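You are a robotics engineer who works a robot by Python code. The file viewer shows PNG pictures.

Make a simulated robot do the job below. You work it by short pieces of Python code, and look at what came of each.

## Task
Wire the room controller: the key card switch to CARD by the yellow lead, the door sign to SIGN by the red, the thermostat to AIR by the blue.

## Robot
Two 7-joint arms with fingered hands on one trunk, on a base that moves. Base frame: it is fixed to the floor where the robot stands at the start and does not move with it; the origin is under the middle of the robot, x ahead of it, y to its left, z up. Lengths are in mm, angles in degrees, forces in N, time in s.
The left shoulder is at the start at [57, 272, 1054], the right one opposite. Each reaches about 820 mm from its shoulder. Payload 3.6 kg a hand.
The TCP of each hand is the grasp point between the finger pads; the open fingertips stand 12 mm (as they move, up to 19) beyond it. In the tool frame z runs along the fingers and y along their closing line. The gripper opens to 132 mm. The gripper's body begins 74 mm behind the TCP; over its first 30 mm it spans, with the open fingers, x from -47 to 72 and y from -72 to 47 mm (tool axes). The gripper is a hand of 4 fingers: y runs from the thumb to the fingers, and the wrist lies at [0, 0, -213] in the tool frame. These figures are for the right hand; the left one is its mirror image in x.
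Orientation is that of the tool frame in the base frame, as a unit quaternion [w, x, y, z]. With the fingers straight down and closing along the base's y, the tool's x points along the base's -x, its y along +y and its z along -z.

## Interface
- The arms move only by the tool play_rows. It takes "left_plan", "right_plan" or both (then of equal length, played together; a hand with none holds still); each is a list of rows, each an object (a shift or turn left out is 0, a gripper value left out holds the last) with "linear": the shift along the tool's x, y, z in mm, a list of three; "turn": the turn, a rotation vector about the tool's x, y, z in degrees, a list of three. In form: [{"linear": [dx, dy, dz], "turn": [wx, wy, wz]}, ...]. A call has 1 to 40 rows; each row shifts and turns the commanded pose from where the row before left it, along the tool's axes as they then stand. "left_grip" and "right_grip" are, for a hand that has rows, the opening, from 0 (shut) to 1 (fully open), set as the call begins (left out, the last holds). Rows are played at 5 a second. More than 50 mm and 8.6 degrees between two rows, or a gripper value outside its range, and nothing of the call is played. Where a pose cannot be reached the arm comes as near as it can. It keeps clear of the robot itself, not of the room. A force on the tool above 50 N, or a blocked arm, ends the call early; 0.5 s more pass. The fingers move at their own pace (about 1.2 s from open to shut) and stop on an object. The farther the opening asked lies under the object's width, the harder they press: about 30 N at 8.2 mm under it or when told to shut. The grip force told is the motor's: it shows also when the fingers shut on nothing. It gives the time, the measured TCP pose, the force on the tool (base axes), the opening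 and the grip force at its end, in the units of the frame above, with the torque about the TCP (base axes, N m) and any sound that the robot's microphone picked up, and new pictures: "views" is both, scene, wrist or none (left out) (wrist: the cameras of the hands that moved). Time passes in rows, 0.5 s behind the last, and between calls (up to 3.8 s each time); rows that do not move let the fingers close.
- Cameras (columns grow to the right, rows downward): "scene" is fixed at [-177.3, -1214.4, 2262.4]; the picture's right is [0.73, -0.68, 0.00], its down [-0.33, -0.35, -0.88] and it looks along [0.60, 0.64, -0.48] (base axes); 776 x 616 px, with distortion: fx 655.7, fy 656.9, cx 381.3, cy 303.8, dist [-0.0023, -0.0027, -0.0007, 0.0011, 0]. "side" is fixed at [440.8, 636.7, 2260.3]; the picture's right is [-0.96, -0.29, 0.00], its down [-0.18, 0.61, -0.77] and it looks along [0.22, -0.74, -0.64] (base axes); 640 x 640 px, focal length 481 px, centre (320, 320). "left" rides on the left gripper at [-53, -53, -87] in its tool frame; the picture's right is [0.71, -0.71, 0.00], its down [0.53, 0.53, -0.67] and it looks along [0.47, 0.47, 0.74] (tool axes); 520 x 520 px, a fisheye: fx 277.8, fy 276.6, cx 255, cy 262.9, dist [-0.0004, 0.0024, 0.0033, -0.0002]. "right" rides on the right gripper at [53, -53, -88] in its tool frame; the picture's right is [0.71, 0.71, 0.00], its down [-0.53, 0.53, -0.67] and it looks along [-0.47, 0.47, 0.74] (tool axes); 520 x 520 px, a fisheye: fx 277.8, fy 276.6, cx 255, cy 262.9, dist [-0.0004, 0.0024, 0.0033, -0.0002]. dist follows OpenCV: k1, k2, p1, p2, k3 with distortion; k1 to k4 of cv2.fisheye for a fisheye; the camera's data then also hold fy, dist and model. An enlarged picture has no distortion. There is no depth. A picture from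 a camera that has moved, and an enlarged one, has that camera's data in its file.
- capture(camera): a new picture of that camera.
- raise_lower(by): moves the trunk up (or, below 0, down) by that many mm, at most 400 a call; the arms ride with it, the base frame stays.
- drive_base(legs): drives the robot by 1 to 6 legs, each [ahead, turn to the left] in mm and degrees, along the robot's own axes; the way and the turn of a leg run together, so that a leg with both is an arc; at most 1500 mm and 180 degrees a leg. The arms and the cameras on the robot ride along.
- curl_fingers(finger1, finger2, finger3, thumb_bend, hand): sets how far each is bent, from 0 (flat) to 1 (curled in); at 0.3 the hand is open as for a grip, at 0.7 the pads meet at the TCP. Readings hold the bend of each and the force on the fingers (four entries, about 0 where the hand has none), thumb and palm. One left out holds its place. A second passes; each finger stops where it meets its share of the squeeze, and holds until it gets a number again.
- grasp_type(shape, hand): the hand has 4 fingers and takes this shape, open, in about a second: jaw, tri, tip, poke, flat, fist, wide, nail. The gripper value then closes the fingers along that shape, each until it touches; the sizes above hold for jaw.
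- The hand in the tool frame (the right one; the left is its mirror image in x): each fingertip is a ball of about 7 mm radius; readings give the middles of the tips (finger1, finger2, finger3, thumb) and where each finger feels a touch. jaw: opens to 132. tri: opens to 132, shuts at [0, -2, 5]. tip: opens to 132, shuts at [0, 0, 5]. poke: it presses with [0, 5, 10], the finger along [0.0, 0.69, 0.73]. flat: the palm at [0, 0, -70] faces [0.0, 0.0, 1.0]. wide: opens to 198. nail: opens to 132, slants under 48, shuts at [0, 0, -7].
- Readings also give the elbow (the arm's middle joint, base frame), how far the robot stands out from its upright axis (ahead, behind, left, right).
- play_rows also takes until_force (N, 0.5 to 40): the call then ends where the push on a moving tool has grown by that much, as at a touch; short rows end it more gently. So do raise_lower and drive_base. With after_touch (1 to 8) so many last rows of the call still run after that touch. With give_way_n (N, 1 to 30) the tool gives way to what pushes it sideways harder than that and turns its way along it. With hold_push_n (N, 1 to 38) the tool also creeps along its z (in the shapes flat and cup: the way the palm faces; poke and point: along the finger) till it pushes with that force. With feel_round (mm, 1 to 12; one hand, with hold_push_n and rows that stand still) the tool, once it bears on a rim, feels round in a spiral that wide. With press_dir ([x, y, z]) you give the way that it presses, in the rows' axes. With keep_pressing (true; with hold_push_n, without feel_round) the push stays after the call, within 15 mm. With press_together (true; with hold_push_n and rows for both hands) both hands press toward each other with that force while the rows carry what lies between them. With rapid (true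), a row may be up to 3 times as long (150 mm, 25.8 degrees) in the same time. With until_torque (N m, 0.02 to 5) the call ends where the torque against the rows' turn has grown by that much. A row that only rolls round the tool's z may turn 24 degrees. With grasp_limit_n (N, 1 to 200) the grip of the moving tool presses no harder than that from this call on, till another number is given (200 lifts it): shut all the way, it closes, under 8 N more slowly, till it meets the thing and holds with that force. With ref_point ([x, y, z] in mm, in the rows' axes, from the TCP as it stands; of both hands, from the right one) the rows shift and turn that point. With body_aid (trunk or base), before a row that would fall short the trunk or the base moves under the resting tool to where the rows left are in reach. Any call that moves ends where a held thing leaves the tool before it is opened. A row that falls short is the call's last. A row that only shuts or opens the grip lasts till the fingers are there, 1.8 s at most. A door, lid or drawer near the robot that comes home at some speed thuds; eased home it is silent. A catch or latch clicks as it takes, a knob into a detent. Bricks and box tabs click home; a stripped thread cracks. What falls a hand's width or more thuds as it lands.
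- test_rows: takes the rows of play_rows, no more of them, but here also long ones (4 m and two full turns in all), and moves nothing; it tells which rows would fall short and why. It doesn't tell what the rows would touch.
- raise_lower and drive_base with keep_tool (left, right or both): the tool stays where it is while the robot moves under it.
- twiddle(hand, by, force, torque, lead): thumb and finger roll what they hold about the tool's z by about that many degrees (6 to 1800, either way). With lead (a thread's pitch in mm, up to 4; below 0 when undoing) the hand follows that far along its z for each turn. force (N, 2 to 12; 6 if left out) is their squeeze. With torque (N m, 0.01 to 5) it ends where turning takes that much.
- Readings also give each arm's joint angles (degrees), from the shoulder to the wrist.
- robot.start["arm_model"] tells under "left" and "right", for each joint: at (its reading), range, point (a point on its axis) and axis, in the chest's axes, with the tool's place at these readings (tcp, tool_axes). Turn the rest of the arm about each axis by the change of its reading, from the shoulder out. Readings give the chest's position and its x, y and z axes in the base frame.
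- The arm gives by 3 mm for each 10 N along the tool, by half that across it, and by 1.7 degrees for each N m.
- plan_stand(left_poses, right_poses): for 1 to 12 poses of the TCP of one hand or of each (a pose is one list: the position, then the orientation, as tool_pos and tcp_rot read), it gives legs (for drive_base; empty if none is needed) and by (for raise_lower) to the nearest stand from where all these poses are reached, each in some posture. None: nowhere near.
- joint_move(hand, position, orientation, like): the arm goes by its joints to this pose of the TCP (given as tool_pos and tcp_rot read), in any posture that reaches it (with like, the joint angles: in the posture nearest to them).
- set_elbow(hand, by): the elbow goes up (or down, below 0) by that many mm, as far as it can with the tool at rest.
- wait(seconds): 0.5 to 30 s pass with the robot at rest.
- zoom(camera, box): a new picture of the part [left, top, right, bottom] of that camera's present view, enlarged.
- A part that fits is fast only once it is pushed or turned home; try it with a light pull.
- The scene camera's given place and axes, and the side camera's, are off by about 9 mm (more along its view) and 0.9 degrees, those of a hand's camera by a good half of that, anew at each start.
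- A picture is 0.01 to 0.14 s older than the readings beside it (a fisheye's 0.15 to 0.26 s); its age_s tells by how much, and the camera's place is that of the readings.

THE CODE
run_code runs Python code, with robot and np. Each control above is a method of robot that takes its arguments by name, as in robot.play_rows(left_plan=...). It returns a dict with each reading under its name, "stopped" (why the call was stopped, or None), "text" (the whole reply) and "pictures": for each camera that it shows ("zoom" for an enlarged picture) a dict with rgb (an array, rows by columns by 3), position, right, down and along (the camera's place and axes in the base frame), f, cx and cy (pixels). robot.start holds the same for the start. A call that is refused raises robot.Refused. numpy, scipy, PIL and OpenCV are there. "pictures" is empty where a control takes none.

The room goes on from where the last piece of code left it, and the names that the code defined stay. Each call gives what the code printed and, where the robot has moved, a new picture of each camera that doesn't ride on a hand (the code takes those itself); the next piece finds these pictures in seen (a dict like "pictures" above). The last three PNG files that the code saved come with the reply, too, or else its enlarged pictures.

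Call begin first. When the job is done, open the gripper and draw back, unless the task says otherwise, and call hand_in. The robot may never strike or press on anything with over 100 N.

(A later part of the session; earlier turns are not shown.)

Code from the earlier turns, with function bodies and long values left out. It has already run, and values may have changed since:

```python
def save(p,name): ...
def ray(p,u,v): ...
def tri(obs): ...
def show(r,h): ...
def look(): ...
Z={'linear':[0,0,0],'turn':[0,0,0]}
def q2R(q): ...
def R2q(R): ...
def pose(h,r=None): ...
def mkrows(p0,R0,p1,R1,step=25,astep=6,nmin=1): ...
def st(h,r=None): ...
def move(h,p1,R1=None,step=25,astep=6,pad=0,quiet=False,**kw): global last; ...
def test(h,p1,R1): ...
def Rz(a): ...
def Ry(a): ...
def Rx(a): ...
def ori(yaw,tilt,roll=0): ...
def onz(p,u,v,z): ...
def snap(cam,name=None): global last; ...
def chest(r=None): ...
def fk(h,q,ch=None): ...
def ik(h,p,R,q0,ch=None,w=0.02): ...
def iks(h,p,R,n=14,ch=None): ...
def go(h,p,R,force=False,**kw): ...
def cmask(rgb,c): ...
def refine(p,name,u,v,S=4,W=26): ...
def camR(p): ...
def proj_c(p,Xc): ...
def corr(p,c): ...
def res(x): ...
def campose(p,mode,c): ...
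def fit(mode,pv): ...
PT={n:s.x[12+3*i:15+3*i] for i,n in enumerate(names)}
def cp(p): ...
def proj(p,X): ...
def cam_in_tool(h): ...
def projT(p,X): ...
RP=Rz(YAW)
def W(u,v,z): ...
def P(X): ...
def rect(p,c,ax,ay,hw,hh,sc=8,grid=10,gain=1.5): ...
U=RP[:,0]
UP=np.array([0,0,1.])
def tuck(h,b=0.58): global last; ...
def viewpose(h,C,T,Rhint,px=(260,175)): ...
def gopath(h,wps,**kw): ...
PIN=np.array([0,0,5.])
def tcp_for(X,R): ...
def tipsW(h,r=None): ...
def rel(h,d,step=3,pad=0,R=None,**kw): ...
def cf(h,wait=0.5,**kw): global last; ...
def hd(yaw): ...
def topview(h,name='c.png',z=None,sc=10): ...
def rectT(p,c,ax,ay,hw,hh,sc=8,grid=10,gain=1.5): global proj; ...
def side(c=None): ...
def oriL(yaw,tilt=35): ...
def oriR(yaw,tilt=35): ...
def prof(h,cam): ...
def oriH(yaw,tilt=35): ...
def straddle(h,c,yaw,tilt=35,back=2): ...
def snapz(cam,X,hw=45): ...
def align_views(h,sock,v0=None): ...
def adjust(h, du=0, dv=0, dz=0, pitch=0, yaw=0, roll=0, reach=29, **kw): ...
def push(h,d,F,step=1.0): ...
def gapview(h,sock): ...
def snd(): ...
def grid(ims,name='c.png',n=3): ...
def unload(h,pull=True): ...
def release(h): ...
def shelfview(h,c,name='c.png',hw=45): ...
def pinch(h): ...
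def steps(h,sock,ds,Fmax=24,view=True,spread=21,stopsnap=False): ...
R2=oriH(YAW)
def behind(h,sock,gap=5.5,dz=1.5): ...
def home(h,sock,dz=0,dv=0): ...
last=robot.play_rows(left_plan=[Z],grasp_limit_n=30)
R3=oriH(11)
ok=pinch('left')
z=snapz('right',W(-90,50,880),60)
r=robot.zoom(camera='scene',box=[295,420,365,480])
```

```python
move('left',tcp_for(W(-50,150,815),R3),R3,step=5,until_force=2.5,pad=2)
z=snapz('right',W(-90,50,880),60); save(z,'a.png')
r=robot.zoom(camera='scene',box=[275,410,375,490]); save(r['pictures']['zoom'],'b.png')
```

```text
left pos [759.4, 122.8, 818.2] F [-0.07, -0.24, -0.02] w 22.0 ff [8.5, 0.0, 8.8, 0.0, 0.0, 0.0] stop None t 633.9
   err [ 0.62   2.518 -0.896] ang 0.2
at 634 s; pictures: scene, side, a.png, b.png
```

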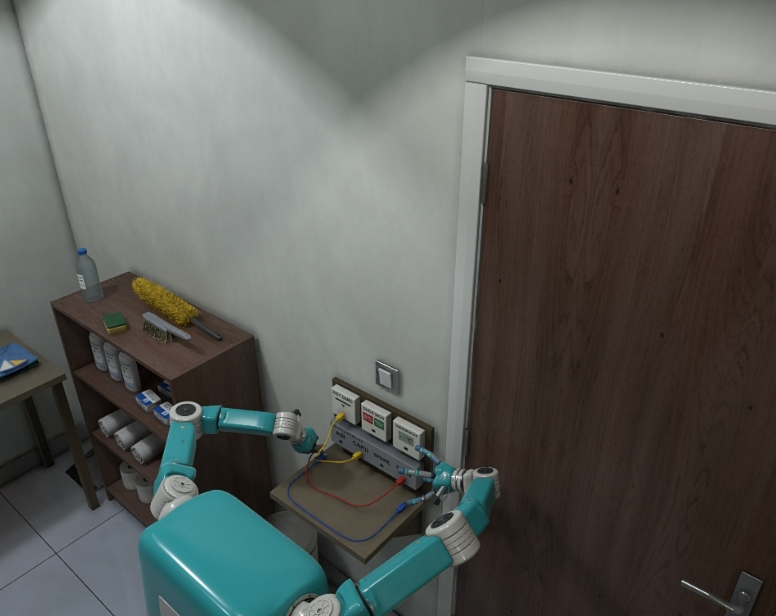

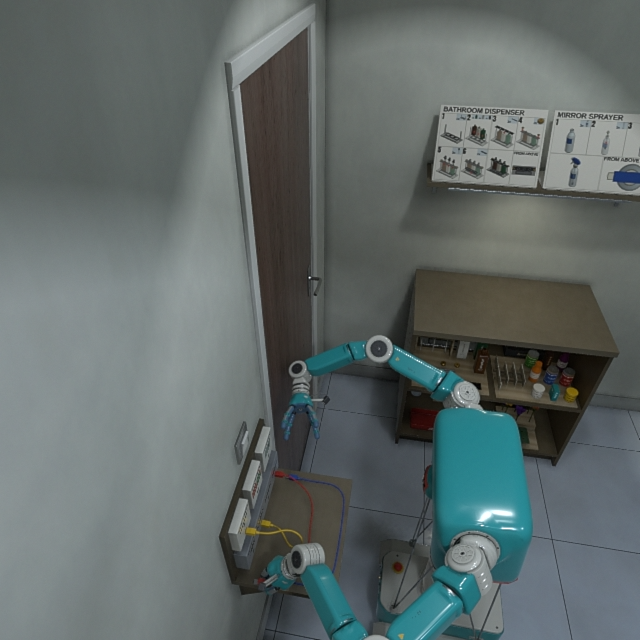

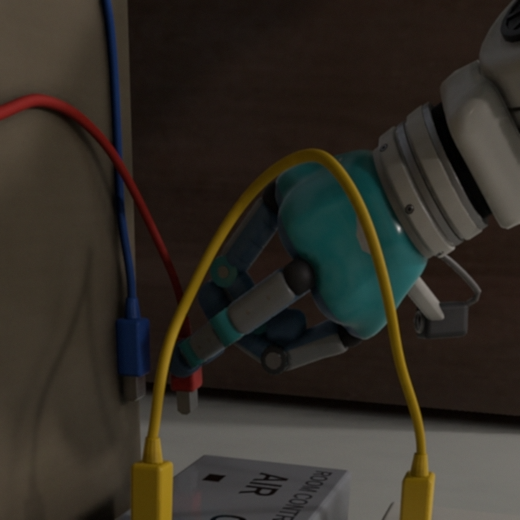

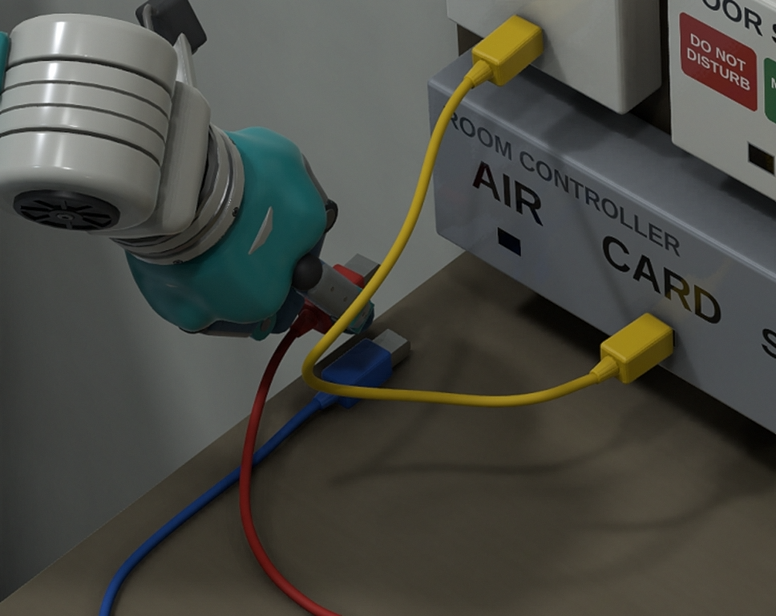

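```python
for t in [W(-130,150,845),W(-205,110,885),W(-205,-20,915)]:
    r=go('left',tcp_for(t,R2),R2,step=10,until_force=3)
    if r is None or last['stopped']: break
z=snapz('right',W(-160,0,870),130); save(z,'a.png')
r=robot.zoom(camera='scene',box=[265,400,430,560]); save(r['pictures']['zoom'],'b.png')
```

```text
left pos [676.3, 109.3, 850.4] F [1.0, 0.3, -0.4] w 21.9 ff [8.6, 0.1, 8.7, 0.0, 0.0, 0.0] stop None t 638.3
   err [-3.062 -1.287  1.304] ang 0.5
left pos [612.2, 60.7, 889.2] F [-0.5, 0.4, -0.3] w 22.0 ff [8.7, 0.0, 8.7, 0.0, 0.0, 0.0] stop None t 643.1
   err [ 2.318 -0.923  0.104] ang 0.3
left pos [624.8, -66.7, 915.9] F [-0.1, 0.1, -0.1] w 21.9 ff [8.7, 0.1, 8.7, 0.0, 0.0, 0.0] stop None t 649.4
   err [-1.15   0.68  -3.196] ang 0.6
at 650 s; pictures: scene, side, a.png, b.png
```

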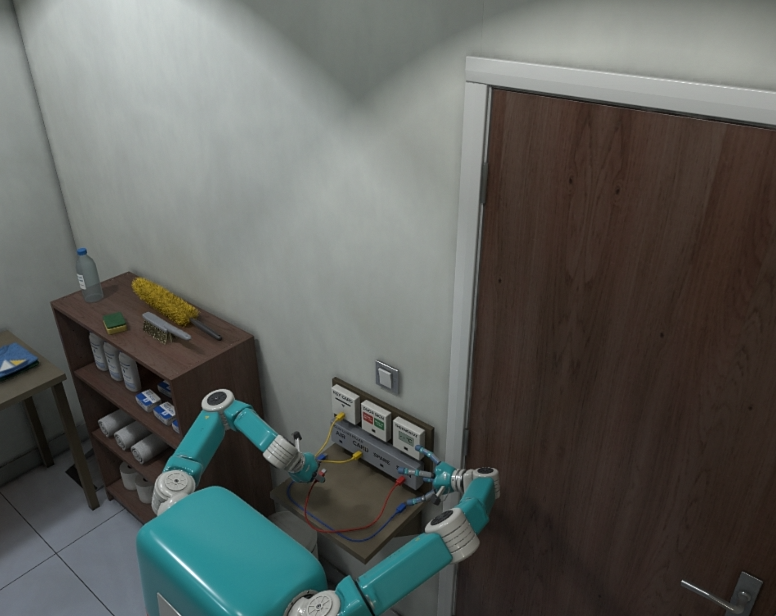

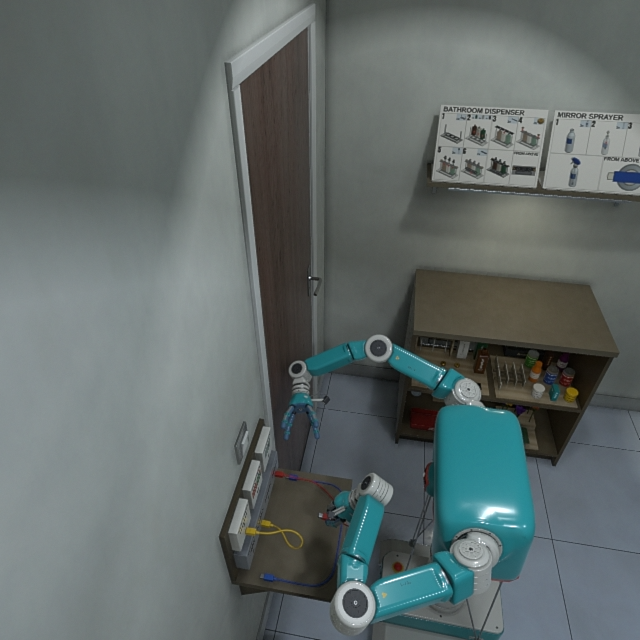

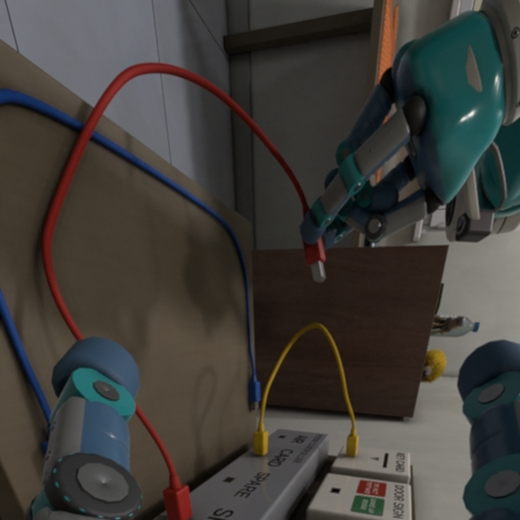

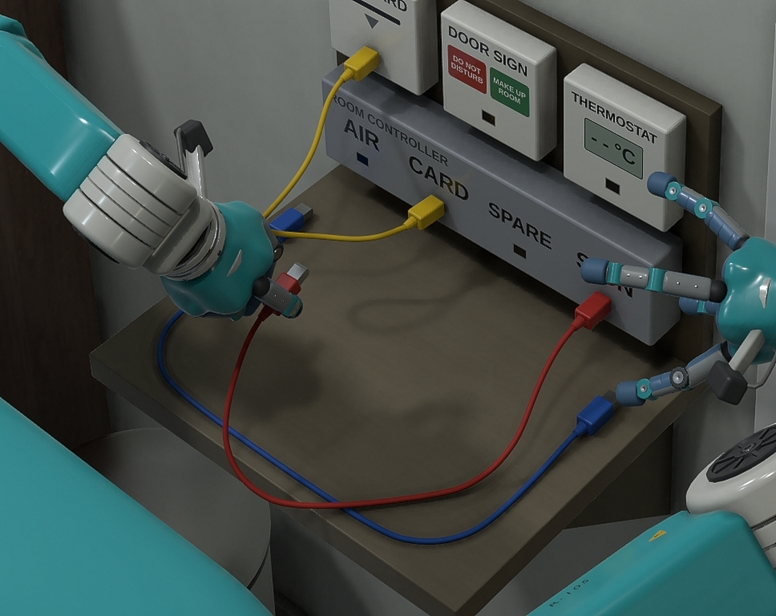

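```python
go('left',tcp_for(W(-120,-50,945),R2),R2,step=10)
go('left',tcp_for(W(-28,-43,947),R2),R2,step=8,pad=1)
zs,zt=align_views('left','DOOR')
```

```text
left pos [715.4, -86.7, 949.7] F [-0.8, -0.1, -0.4] w 21.9 ff [8.5, 0.0, 8.5, 0.0, 0.0, 0.1] stop None t 652.4
   err [ 1.394 -0.056  0.604] ang 0.5
left pos [803.8, -66.5, 951.6] F [-0.5, 0.6, 1.1] w 22.0 ff [8.6, 0.0, 8.6, 0.1, 0.0, 0.1] stop None t 655.1
   err [-0.635  1.826  0.504] ang 0.4
at 656 s; pictures: scene, side, a.png, b.png
```

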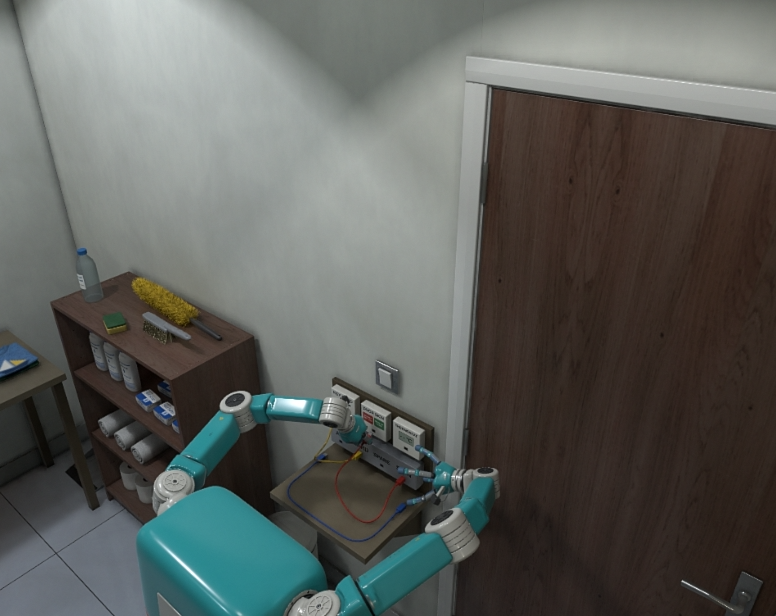

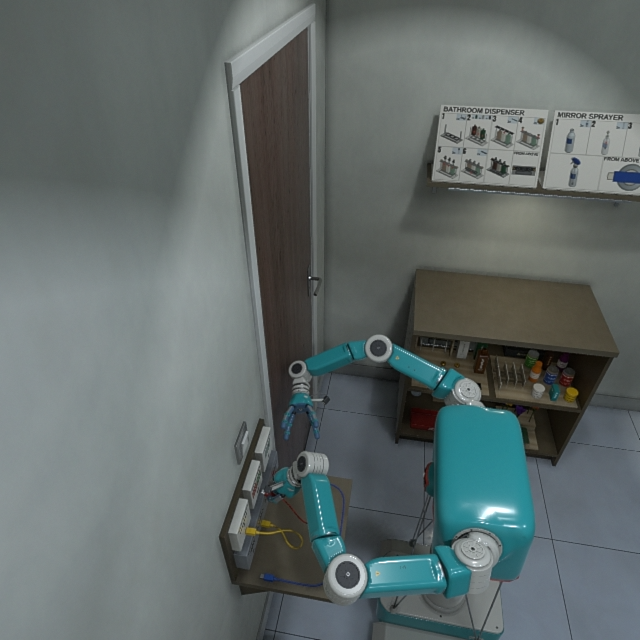

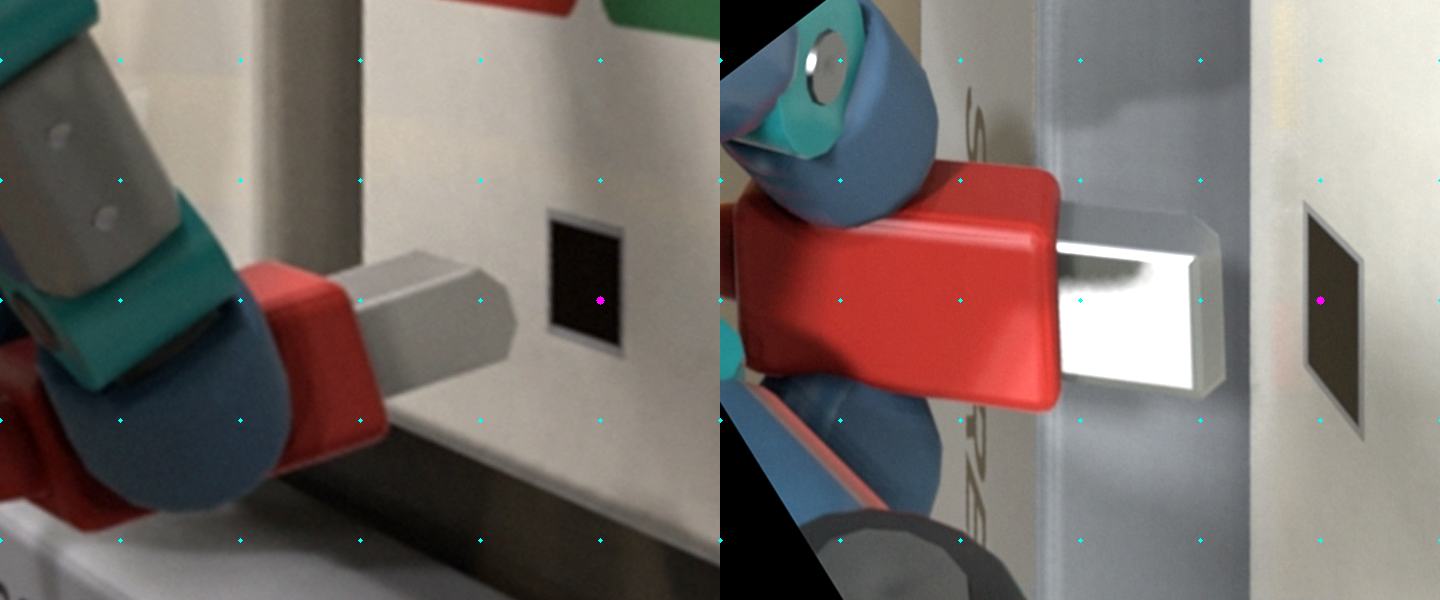

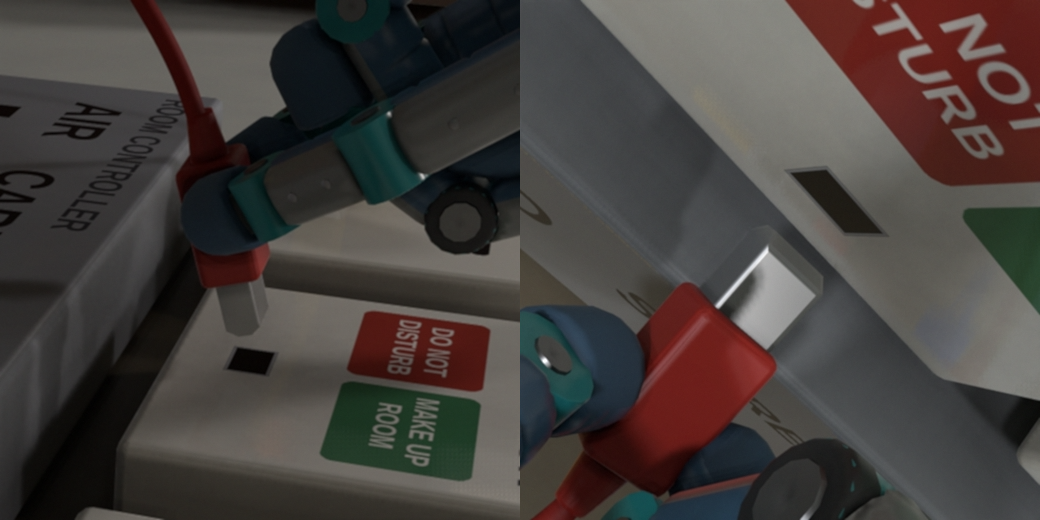

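```python
adjust('left',du=7,dz=2.3,dv=-0.4,quiet=True)
zs,zt=align_views('left','DOOR')
```

```text
at 658 s; pictures: scene, side, a.png, b.png
```

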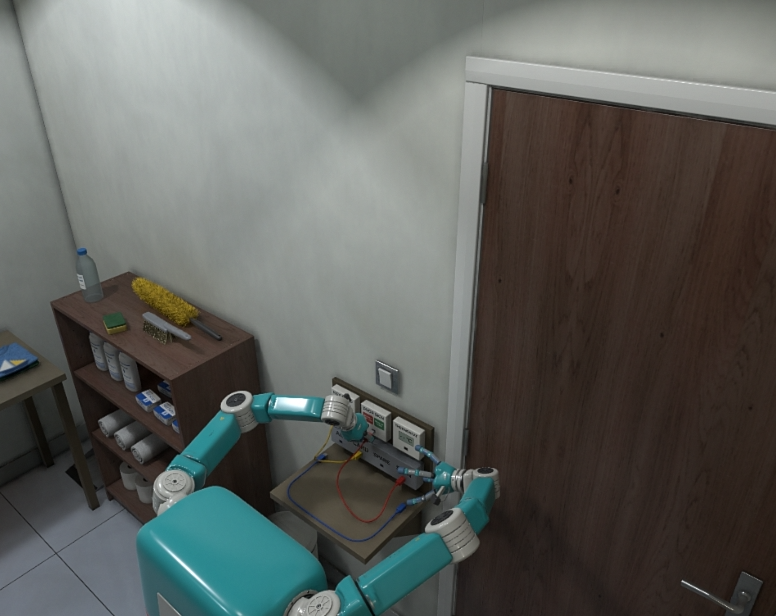

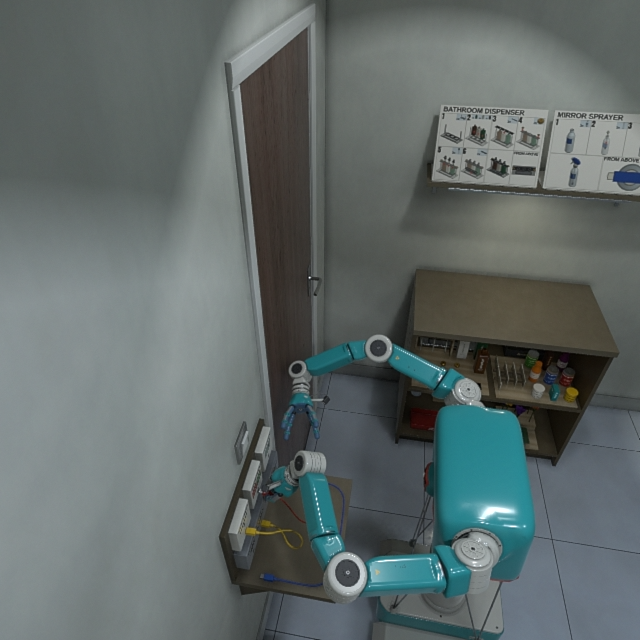

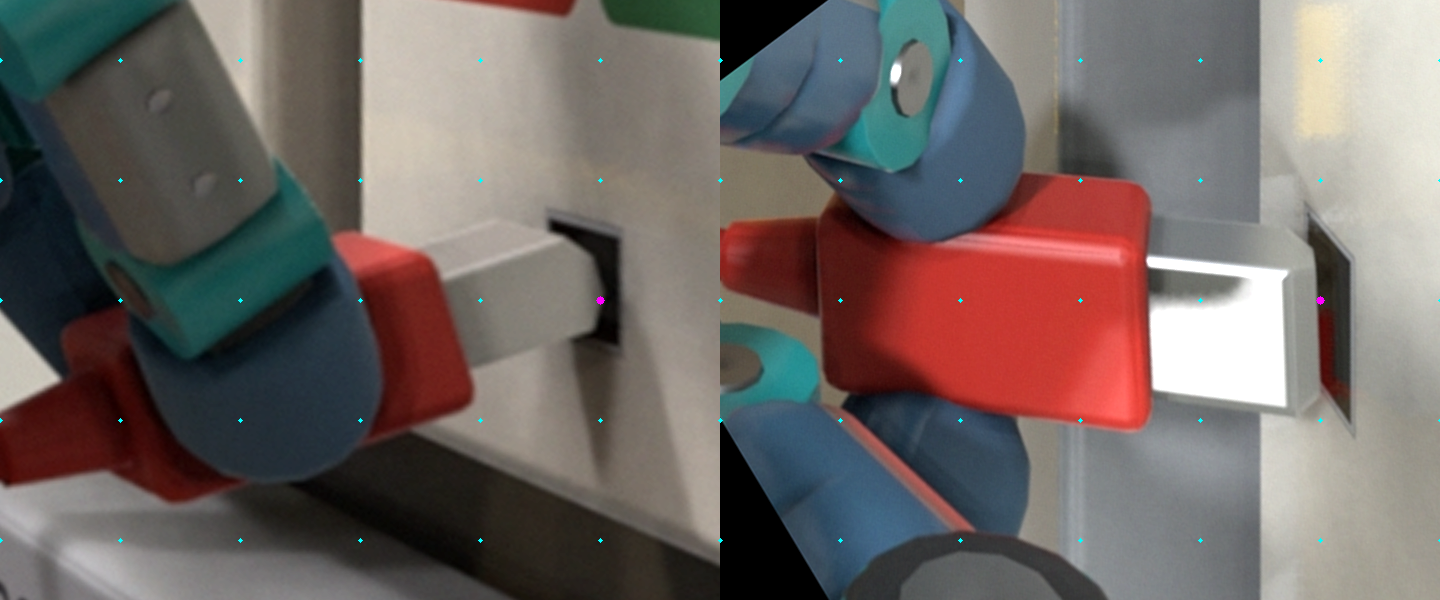

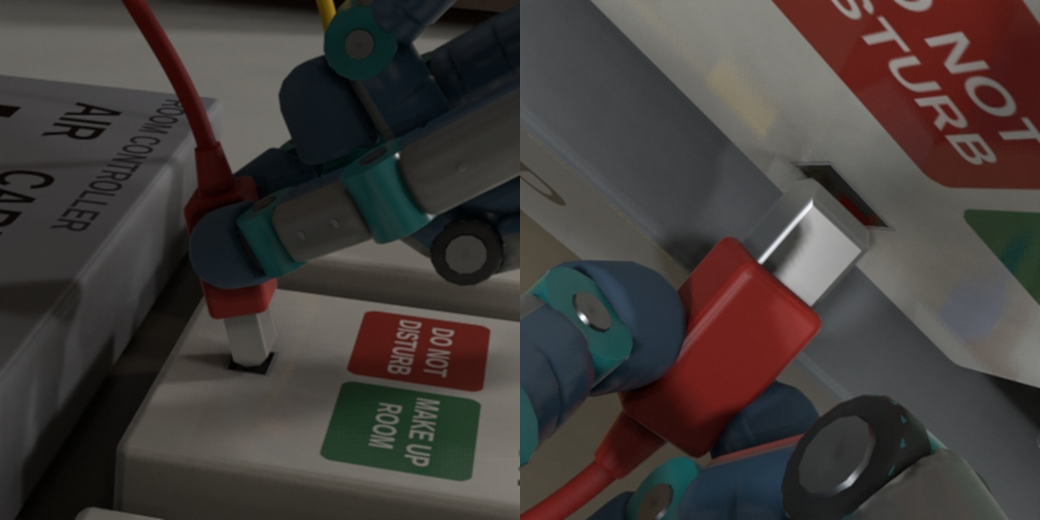

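```python
adjust('left',dz=-0.4,dv=-0.2,quiet=True)
rel('left',U*8,step=0.8,until_force=2.5)
def sv(sock): 
    S=PT[sock]; return rect(snapz('right',S-U*22,45),S,U,-UP,50,25,10,gain=1.6)[:,:600]
ims=[sv('DOOR')]
pin=P(pose('left')[0]+pose('left')[1]@PIN); print(pin)
for du,dz in [(1.2,2),(0.7,2.2)]:
    adjust('left',du=du,dz=dz,step=0.8,pad=2,quiet=True); print(RP.T@np.array(last['left_mean force']),last['left_fingertips'])
    ims.append(sv('DOOR'))
grid(ims)
```

```text
left pos [813.9, -68.2, 953.9] F [-2.3, -0.1, -0.7] w 21.9 ff [9.3, 0.0, 8.5, 0.0, 0.0, 0.0] stop stopped in row 9 (left hand): the force on the tool changed by as much as was asked; the commanded pose now lies on the row's line, as far along as the tool got t 661.3
   err [-5.439 -0.989  0.3  ] ang 0.2
[-18.608 -44.146 949.902]
[-4.542  0.263 -0.74 ] [[-12.6, -0.1, 8.0], [-0.3, -15.6, -51.6], [12.8, -0.3, 7.6], [0.2, 17.9, -21.3]]
[-4.418  0.772 -0.96 ] [[-12.6, -0.1, 8.0], [-0.3, -15.6, -51.6], [12.8, -0.3, 7.6], [0.2, 17.9, -21.3]]
at 665 s; pictures: scene, side, c.png
```

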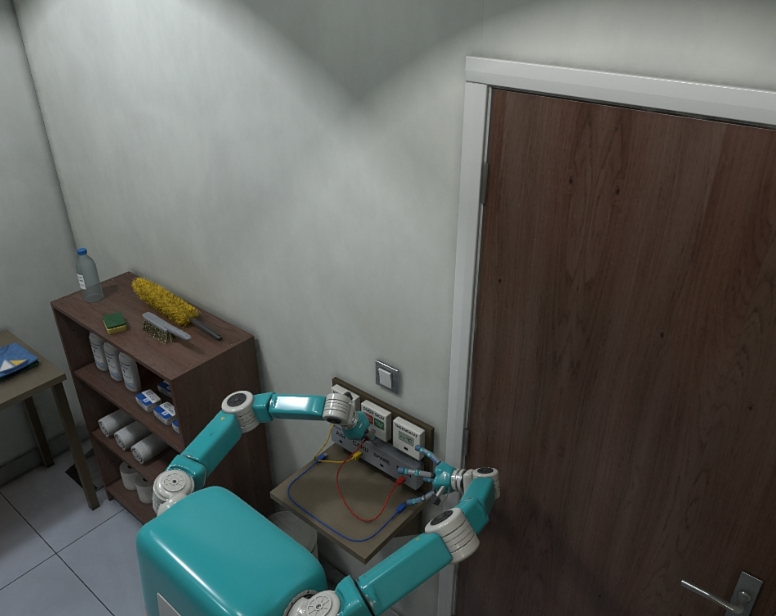

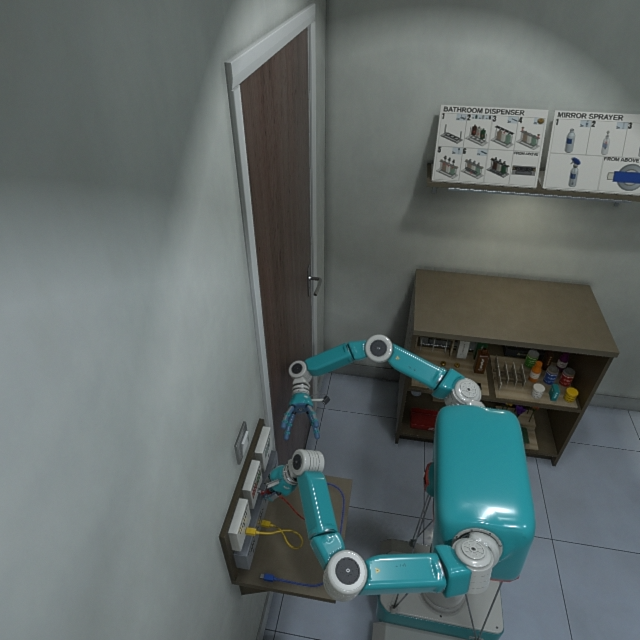

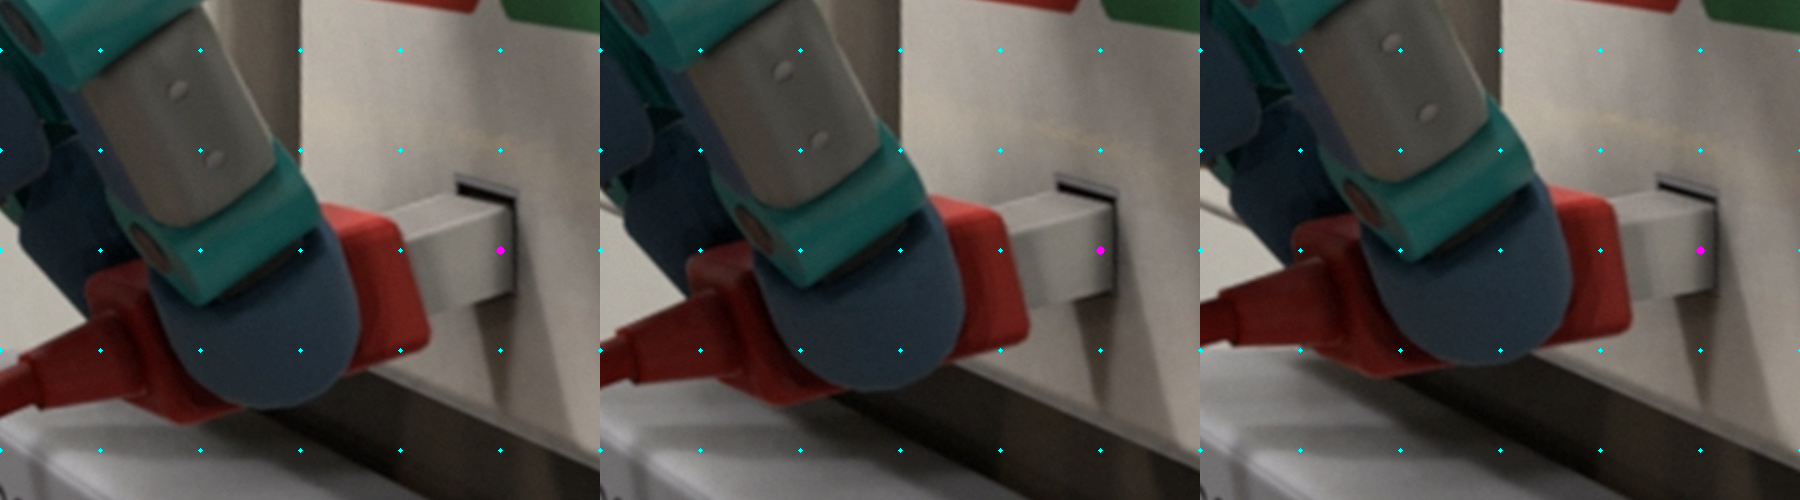

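```python
ims=[]
for du,dz in [(0.4,2),(0.5,1.7)]:
    adjust('left',du=du,dz=dz,step=0.8,pad=2,quiet=True); print(RP.T@np.array(last['left_mean force']),last['left_fingertips'])
    ims.append(sv('DOOR'))
steps('left','DOOR',[2,2],Fmax=6.5,view=False,spread=30)
zs,zt=align_views('left','DOOR')
```

```text
[-3.298  0.219 -1.23 ] [[-12.6, -0.1, 8.0], [-0.3, -15.6, -51.6], [12.5, 0.1, 7.9], [0.2, 17.9, -21.3]]
[-2.689  0.012 -1.14 ] [[-12.6, -0.1, 8.0], [-0.3, -15.6, -51.6], [12.5, 0.1, 7.9], [0.2, 17.9, -21.3]]
0 [-3.5  0.9 -1.1] [-12.9 -44.5 956.6] [-12.6  -0.1   8. ] [12.5  0.1  7.9] [9.3, 0.1, 8.7, 0.0, 0.0, 0.0] []
1 [-4.9  0.6 -0.7] [-11.9 -42.7 957.9] [-12.6  -0.1   8. ] [12.5  0.1  7.9] [9.4, 0.0, 8.9, 0.0, 0.1, 0.0] []
at 672 s; pictures: scene, side, a.png, b.png
```

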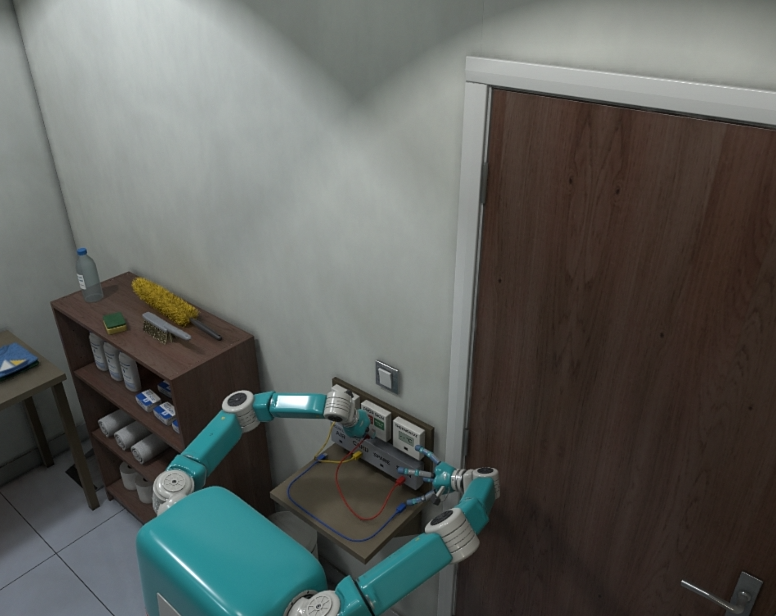

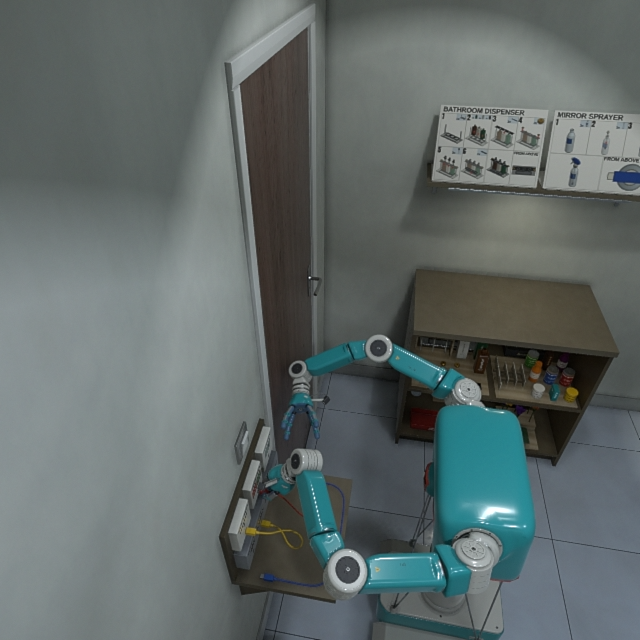

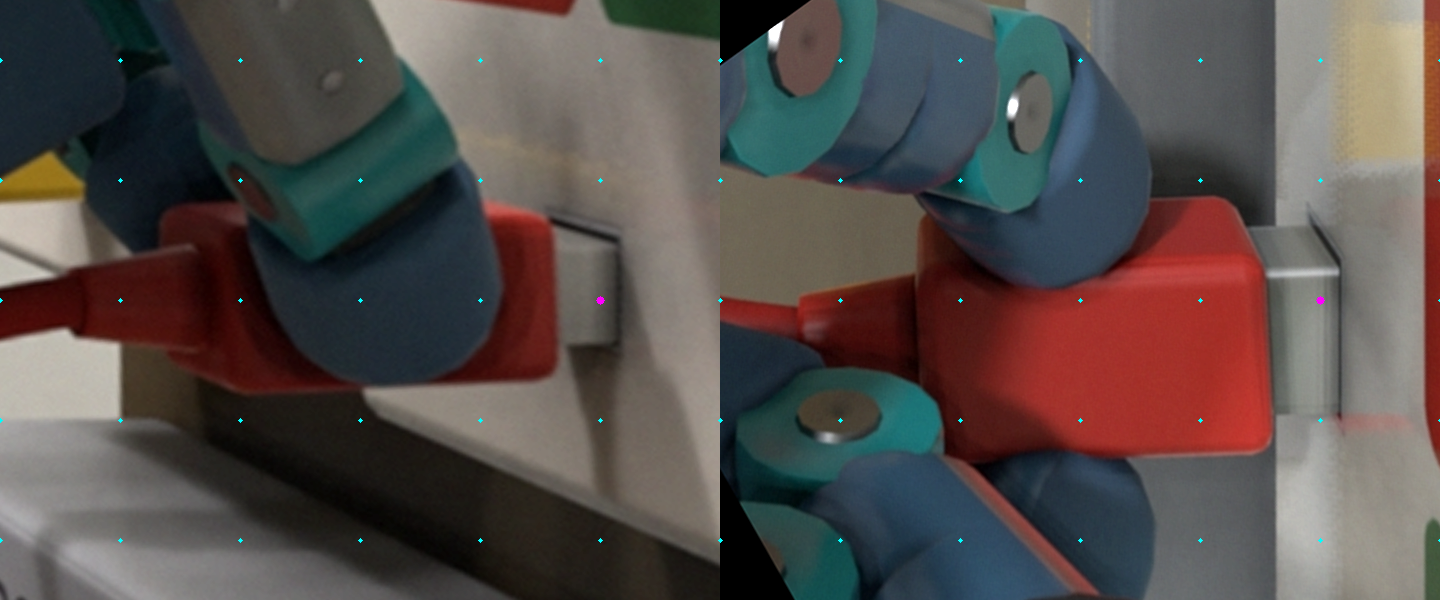

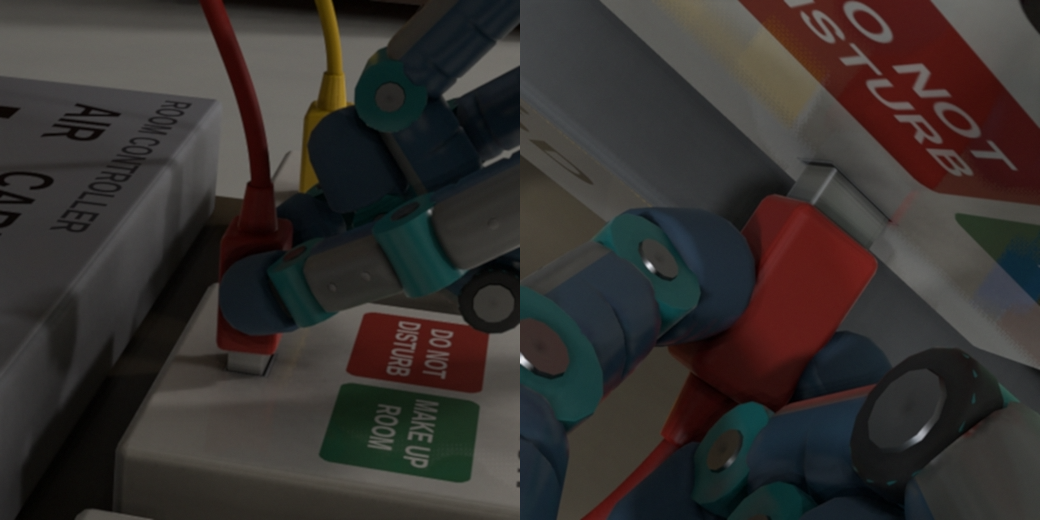

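```python
steps('left','DOOR',[2],Fmax=8,view=False,spread=30)
zs,zt=behind('left','DOOR',gap=5,dz=1.5)
```

```text
0 [-7.4  0.1 -0. ] [-10.9 -43.5 957.4] [-12.6  -0.1   8. ] [12.5  0.1  7.9] [9.9, 0.1, 9.2, 0.0, 0.0, 0.0] []
{'finger1': 0.63, 'finger3': 0.63} [0.63, 1.0, 0.63, 0.91] [[-18.7, -0.2, 5.1], [-0.3, -15.6, -51.6], [18.2, 0.1, 6.0], [0.2, 17.9, -21.3]] [0.0, 0.1, 0.1, 0.1, 0.1, 0.0]
left pos [801.5, -69.1, 957.8] F [-0.5, -0.2, 0.3] w 22.2 ff [0.0, 0.0, 0.0, 0.0, 0.0, 0.0] stop None t 676.9
   err [-0.012 -0.565  1.725] ang 0.2
at 678 s; pictures: scene, side, a.png, b.png
```

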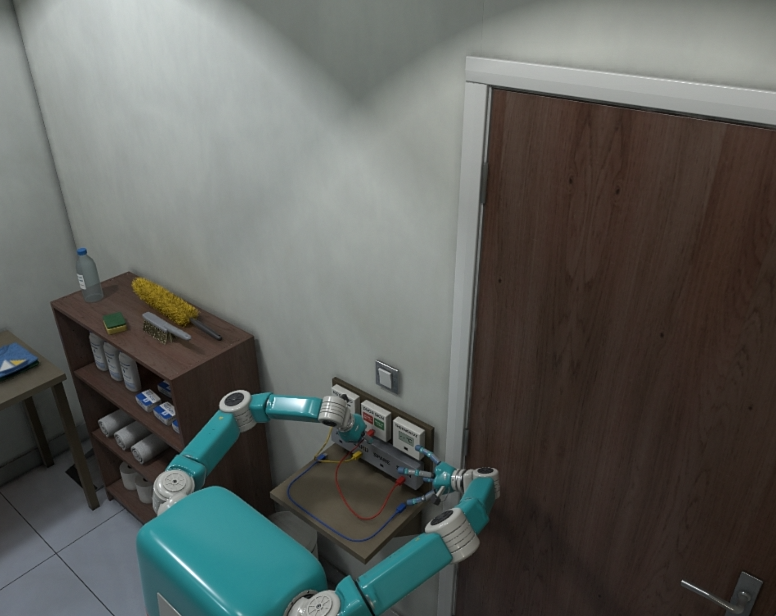

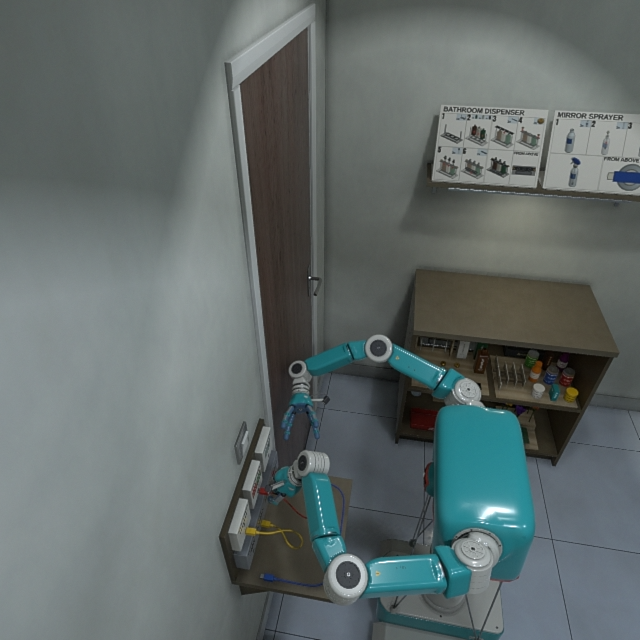

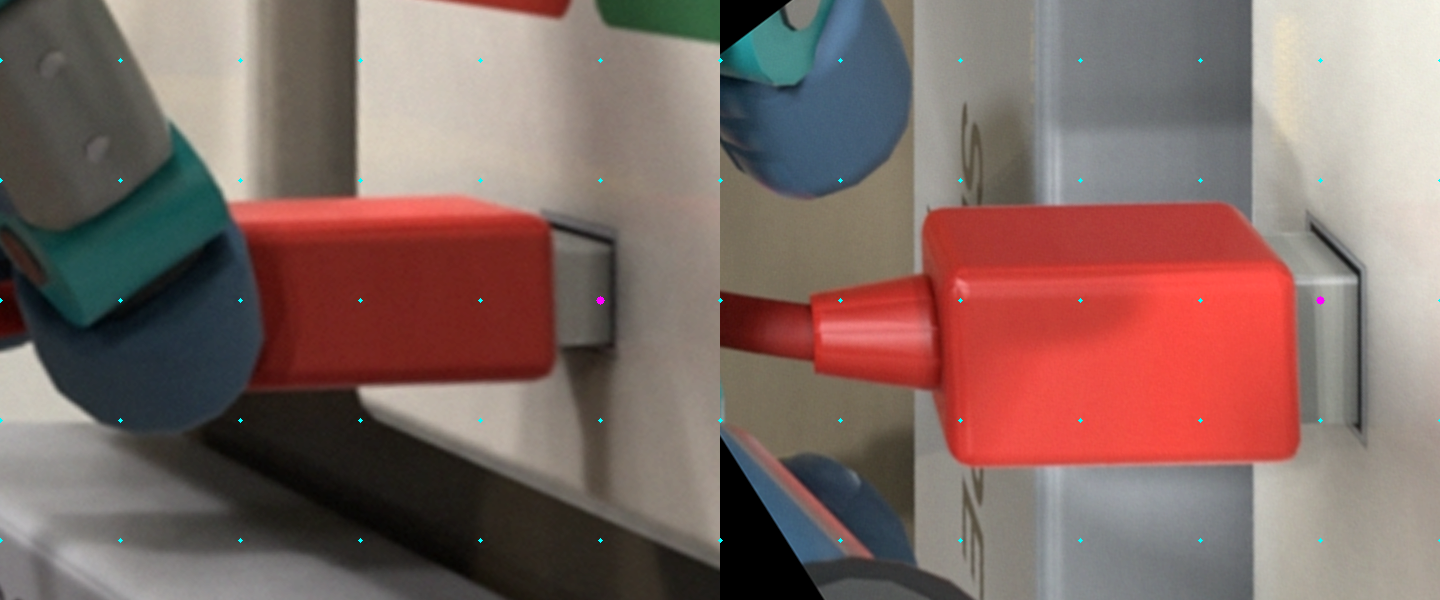

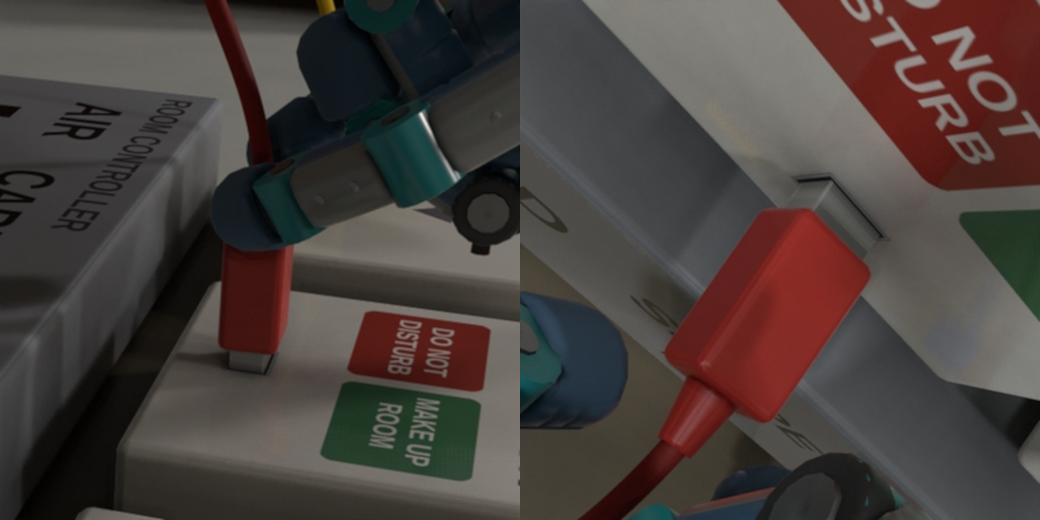

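```python
home('left','DOOR',dz=-0.2,dv=0)
```

```text
{'finger1': 0.68, 'finger3': 0.68} [0.68, 1.0, 0.68, 0.92] [[-9.7, -0.9, 4.6], [-0.3, -15.6, -51.6], [10.4, 0.0, 5.5], [0.2, 17.9, -21.3]] [0.0, 0.0, 0.2, 0.0, 0.1, 0.1]
{'finger1': 0.705, 'finger3': 0.705} [0.69, 1.0, 0.69, 0.92] [[-7.1, 0.9, 5.7], [-0.3, -15.6, -51.6], [7.9, -0.9, 6.8], [0.2, 17.9, -21.3]] [3.1, 0.0, 3.1, 0.0, 0.1, 0.1]
0 [-7.9 -0.2  0.2] [-30.  -42.8 951.2] [-7.1  0.9  5.7] [ 7.9 -0.9  6.8] [3.8, 0.1, 3.4, 0.0, 0.0, 0.1] []
1 [-10.2  -0.1   0.2] [-29.3 -43.1 951.5] [-7.1  0.9  5.7] [ 7.9 -0.9  6.8] [4.3, 0.1, 3.9, 0.1, 0.0, 0.1] []
2 [-10.   -0.3   0.5] [-26.3 -43.7 951.7] [-8.9 -0.4  5.8] [ 7.9 -0.9  6.8] [3.9, 0.0, 3.8, 0.1, 0.0, 0.1] []
3 [-9.5 -0.5  0.1] [-27.7 -44.6 952.5] [-10.5   0.    6.1] [ 5.5 -0.1  5.4] [5.5, 0.0, 8.8, 0.1, 0.0, 0.0] []
4 [-10.4   0.7   0.6] [-24.7 -43.5 952.9] [-7.8 -0.9  7.1] [8.7 0.4 5.4] [12.9, 0.0, 1.7, 0.0, 0.1, 0.1] []
5 [-11.    0.7   0.1] [-22.1 -44.  951.3] [-8.4 -0.7  6.4] [ 8.4 -0.2  5. ] [8.0, 0.0, 10.7, 0.0, 0.0, 0.0] []
6 [-11.8  -0.9  -0. ] [-21.7 -44.6 951.3] [-8.7  0.   5.7] [8.2 0.2 5.6] [6.9, 0.0, 12.1, 0.0, 0.0, 0.0] []
7 [-15.1  -0.1   0.3] [-21.6 -44.7 951.4] [-9.8  0.   6.3] [ 7.8 -0.2  4.1] [7.8, 0.1, 15.6, 0.0, 0.0, 0.0] []
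8 [-17.5   0.1  -0.1] [-21.7 -44.3 951.6] [-9.  -0.2  6.4] [8.4 0.3 4.1] [8.9, 0.1, 17.6, 0.1, 0.1, 0.0] []
9 [-19.8  -0.2  -0. ] [-21.7 -44.2 951.8] [-9.  -0.2  6.4] [8.4 0.3 4.1] [8.9, 0.0, 19.1, 0.0, 0.0, 0.0] []
at 700 s; pictures: scene, side, c.png
```

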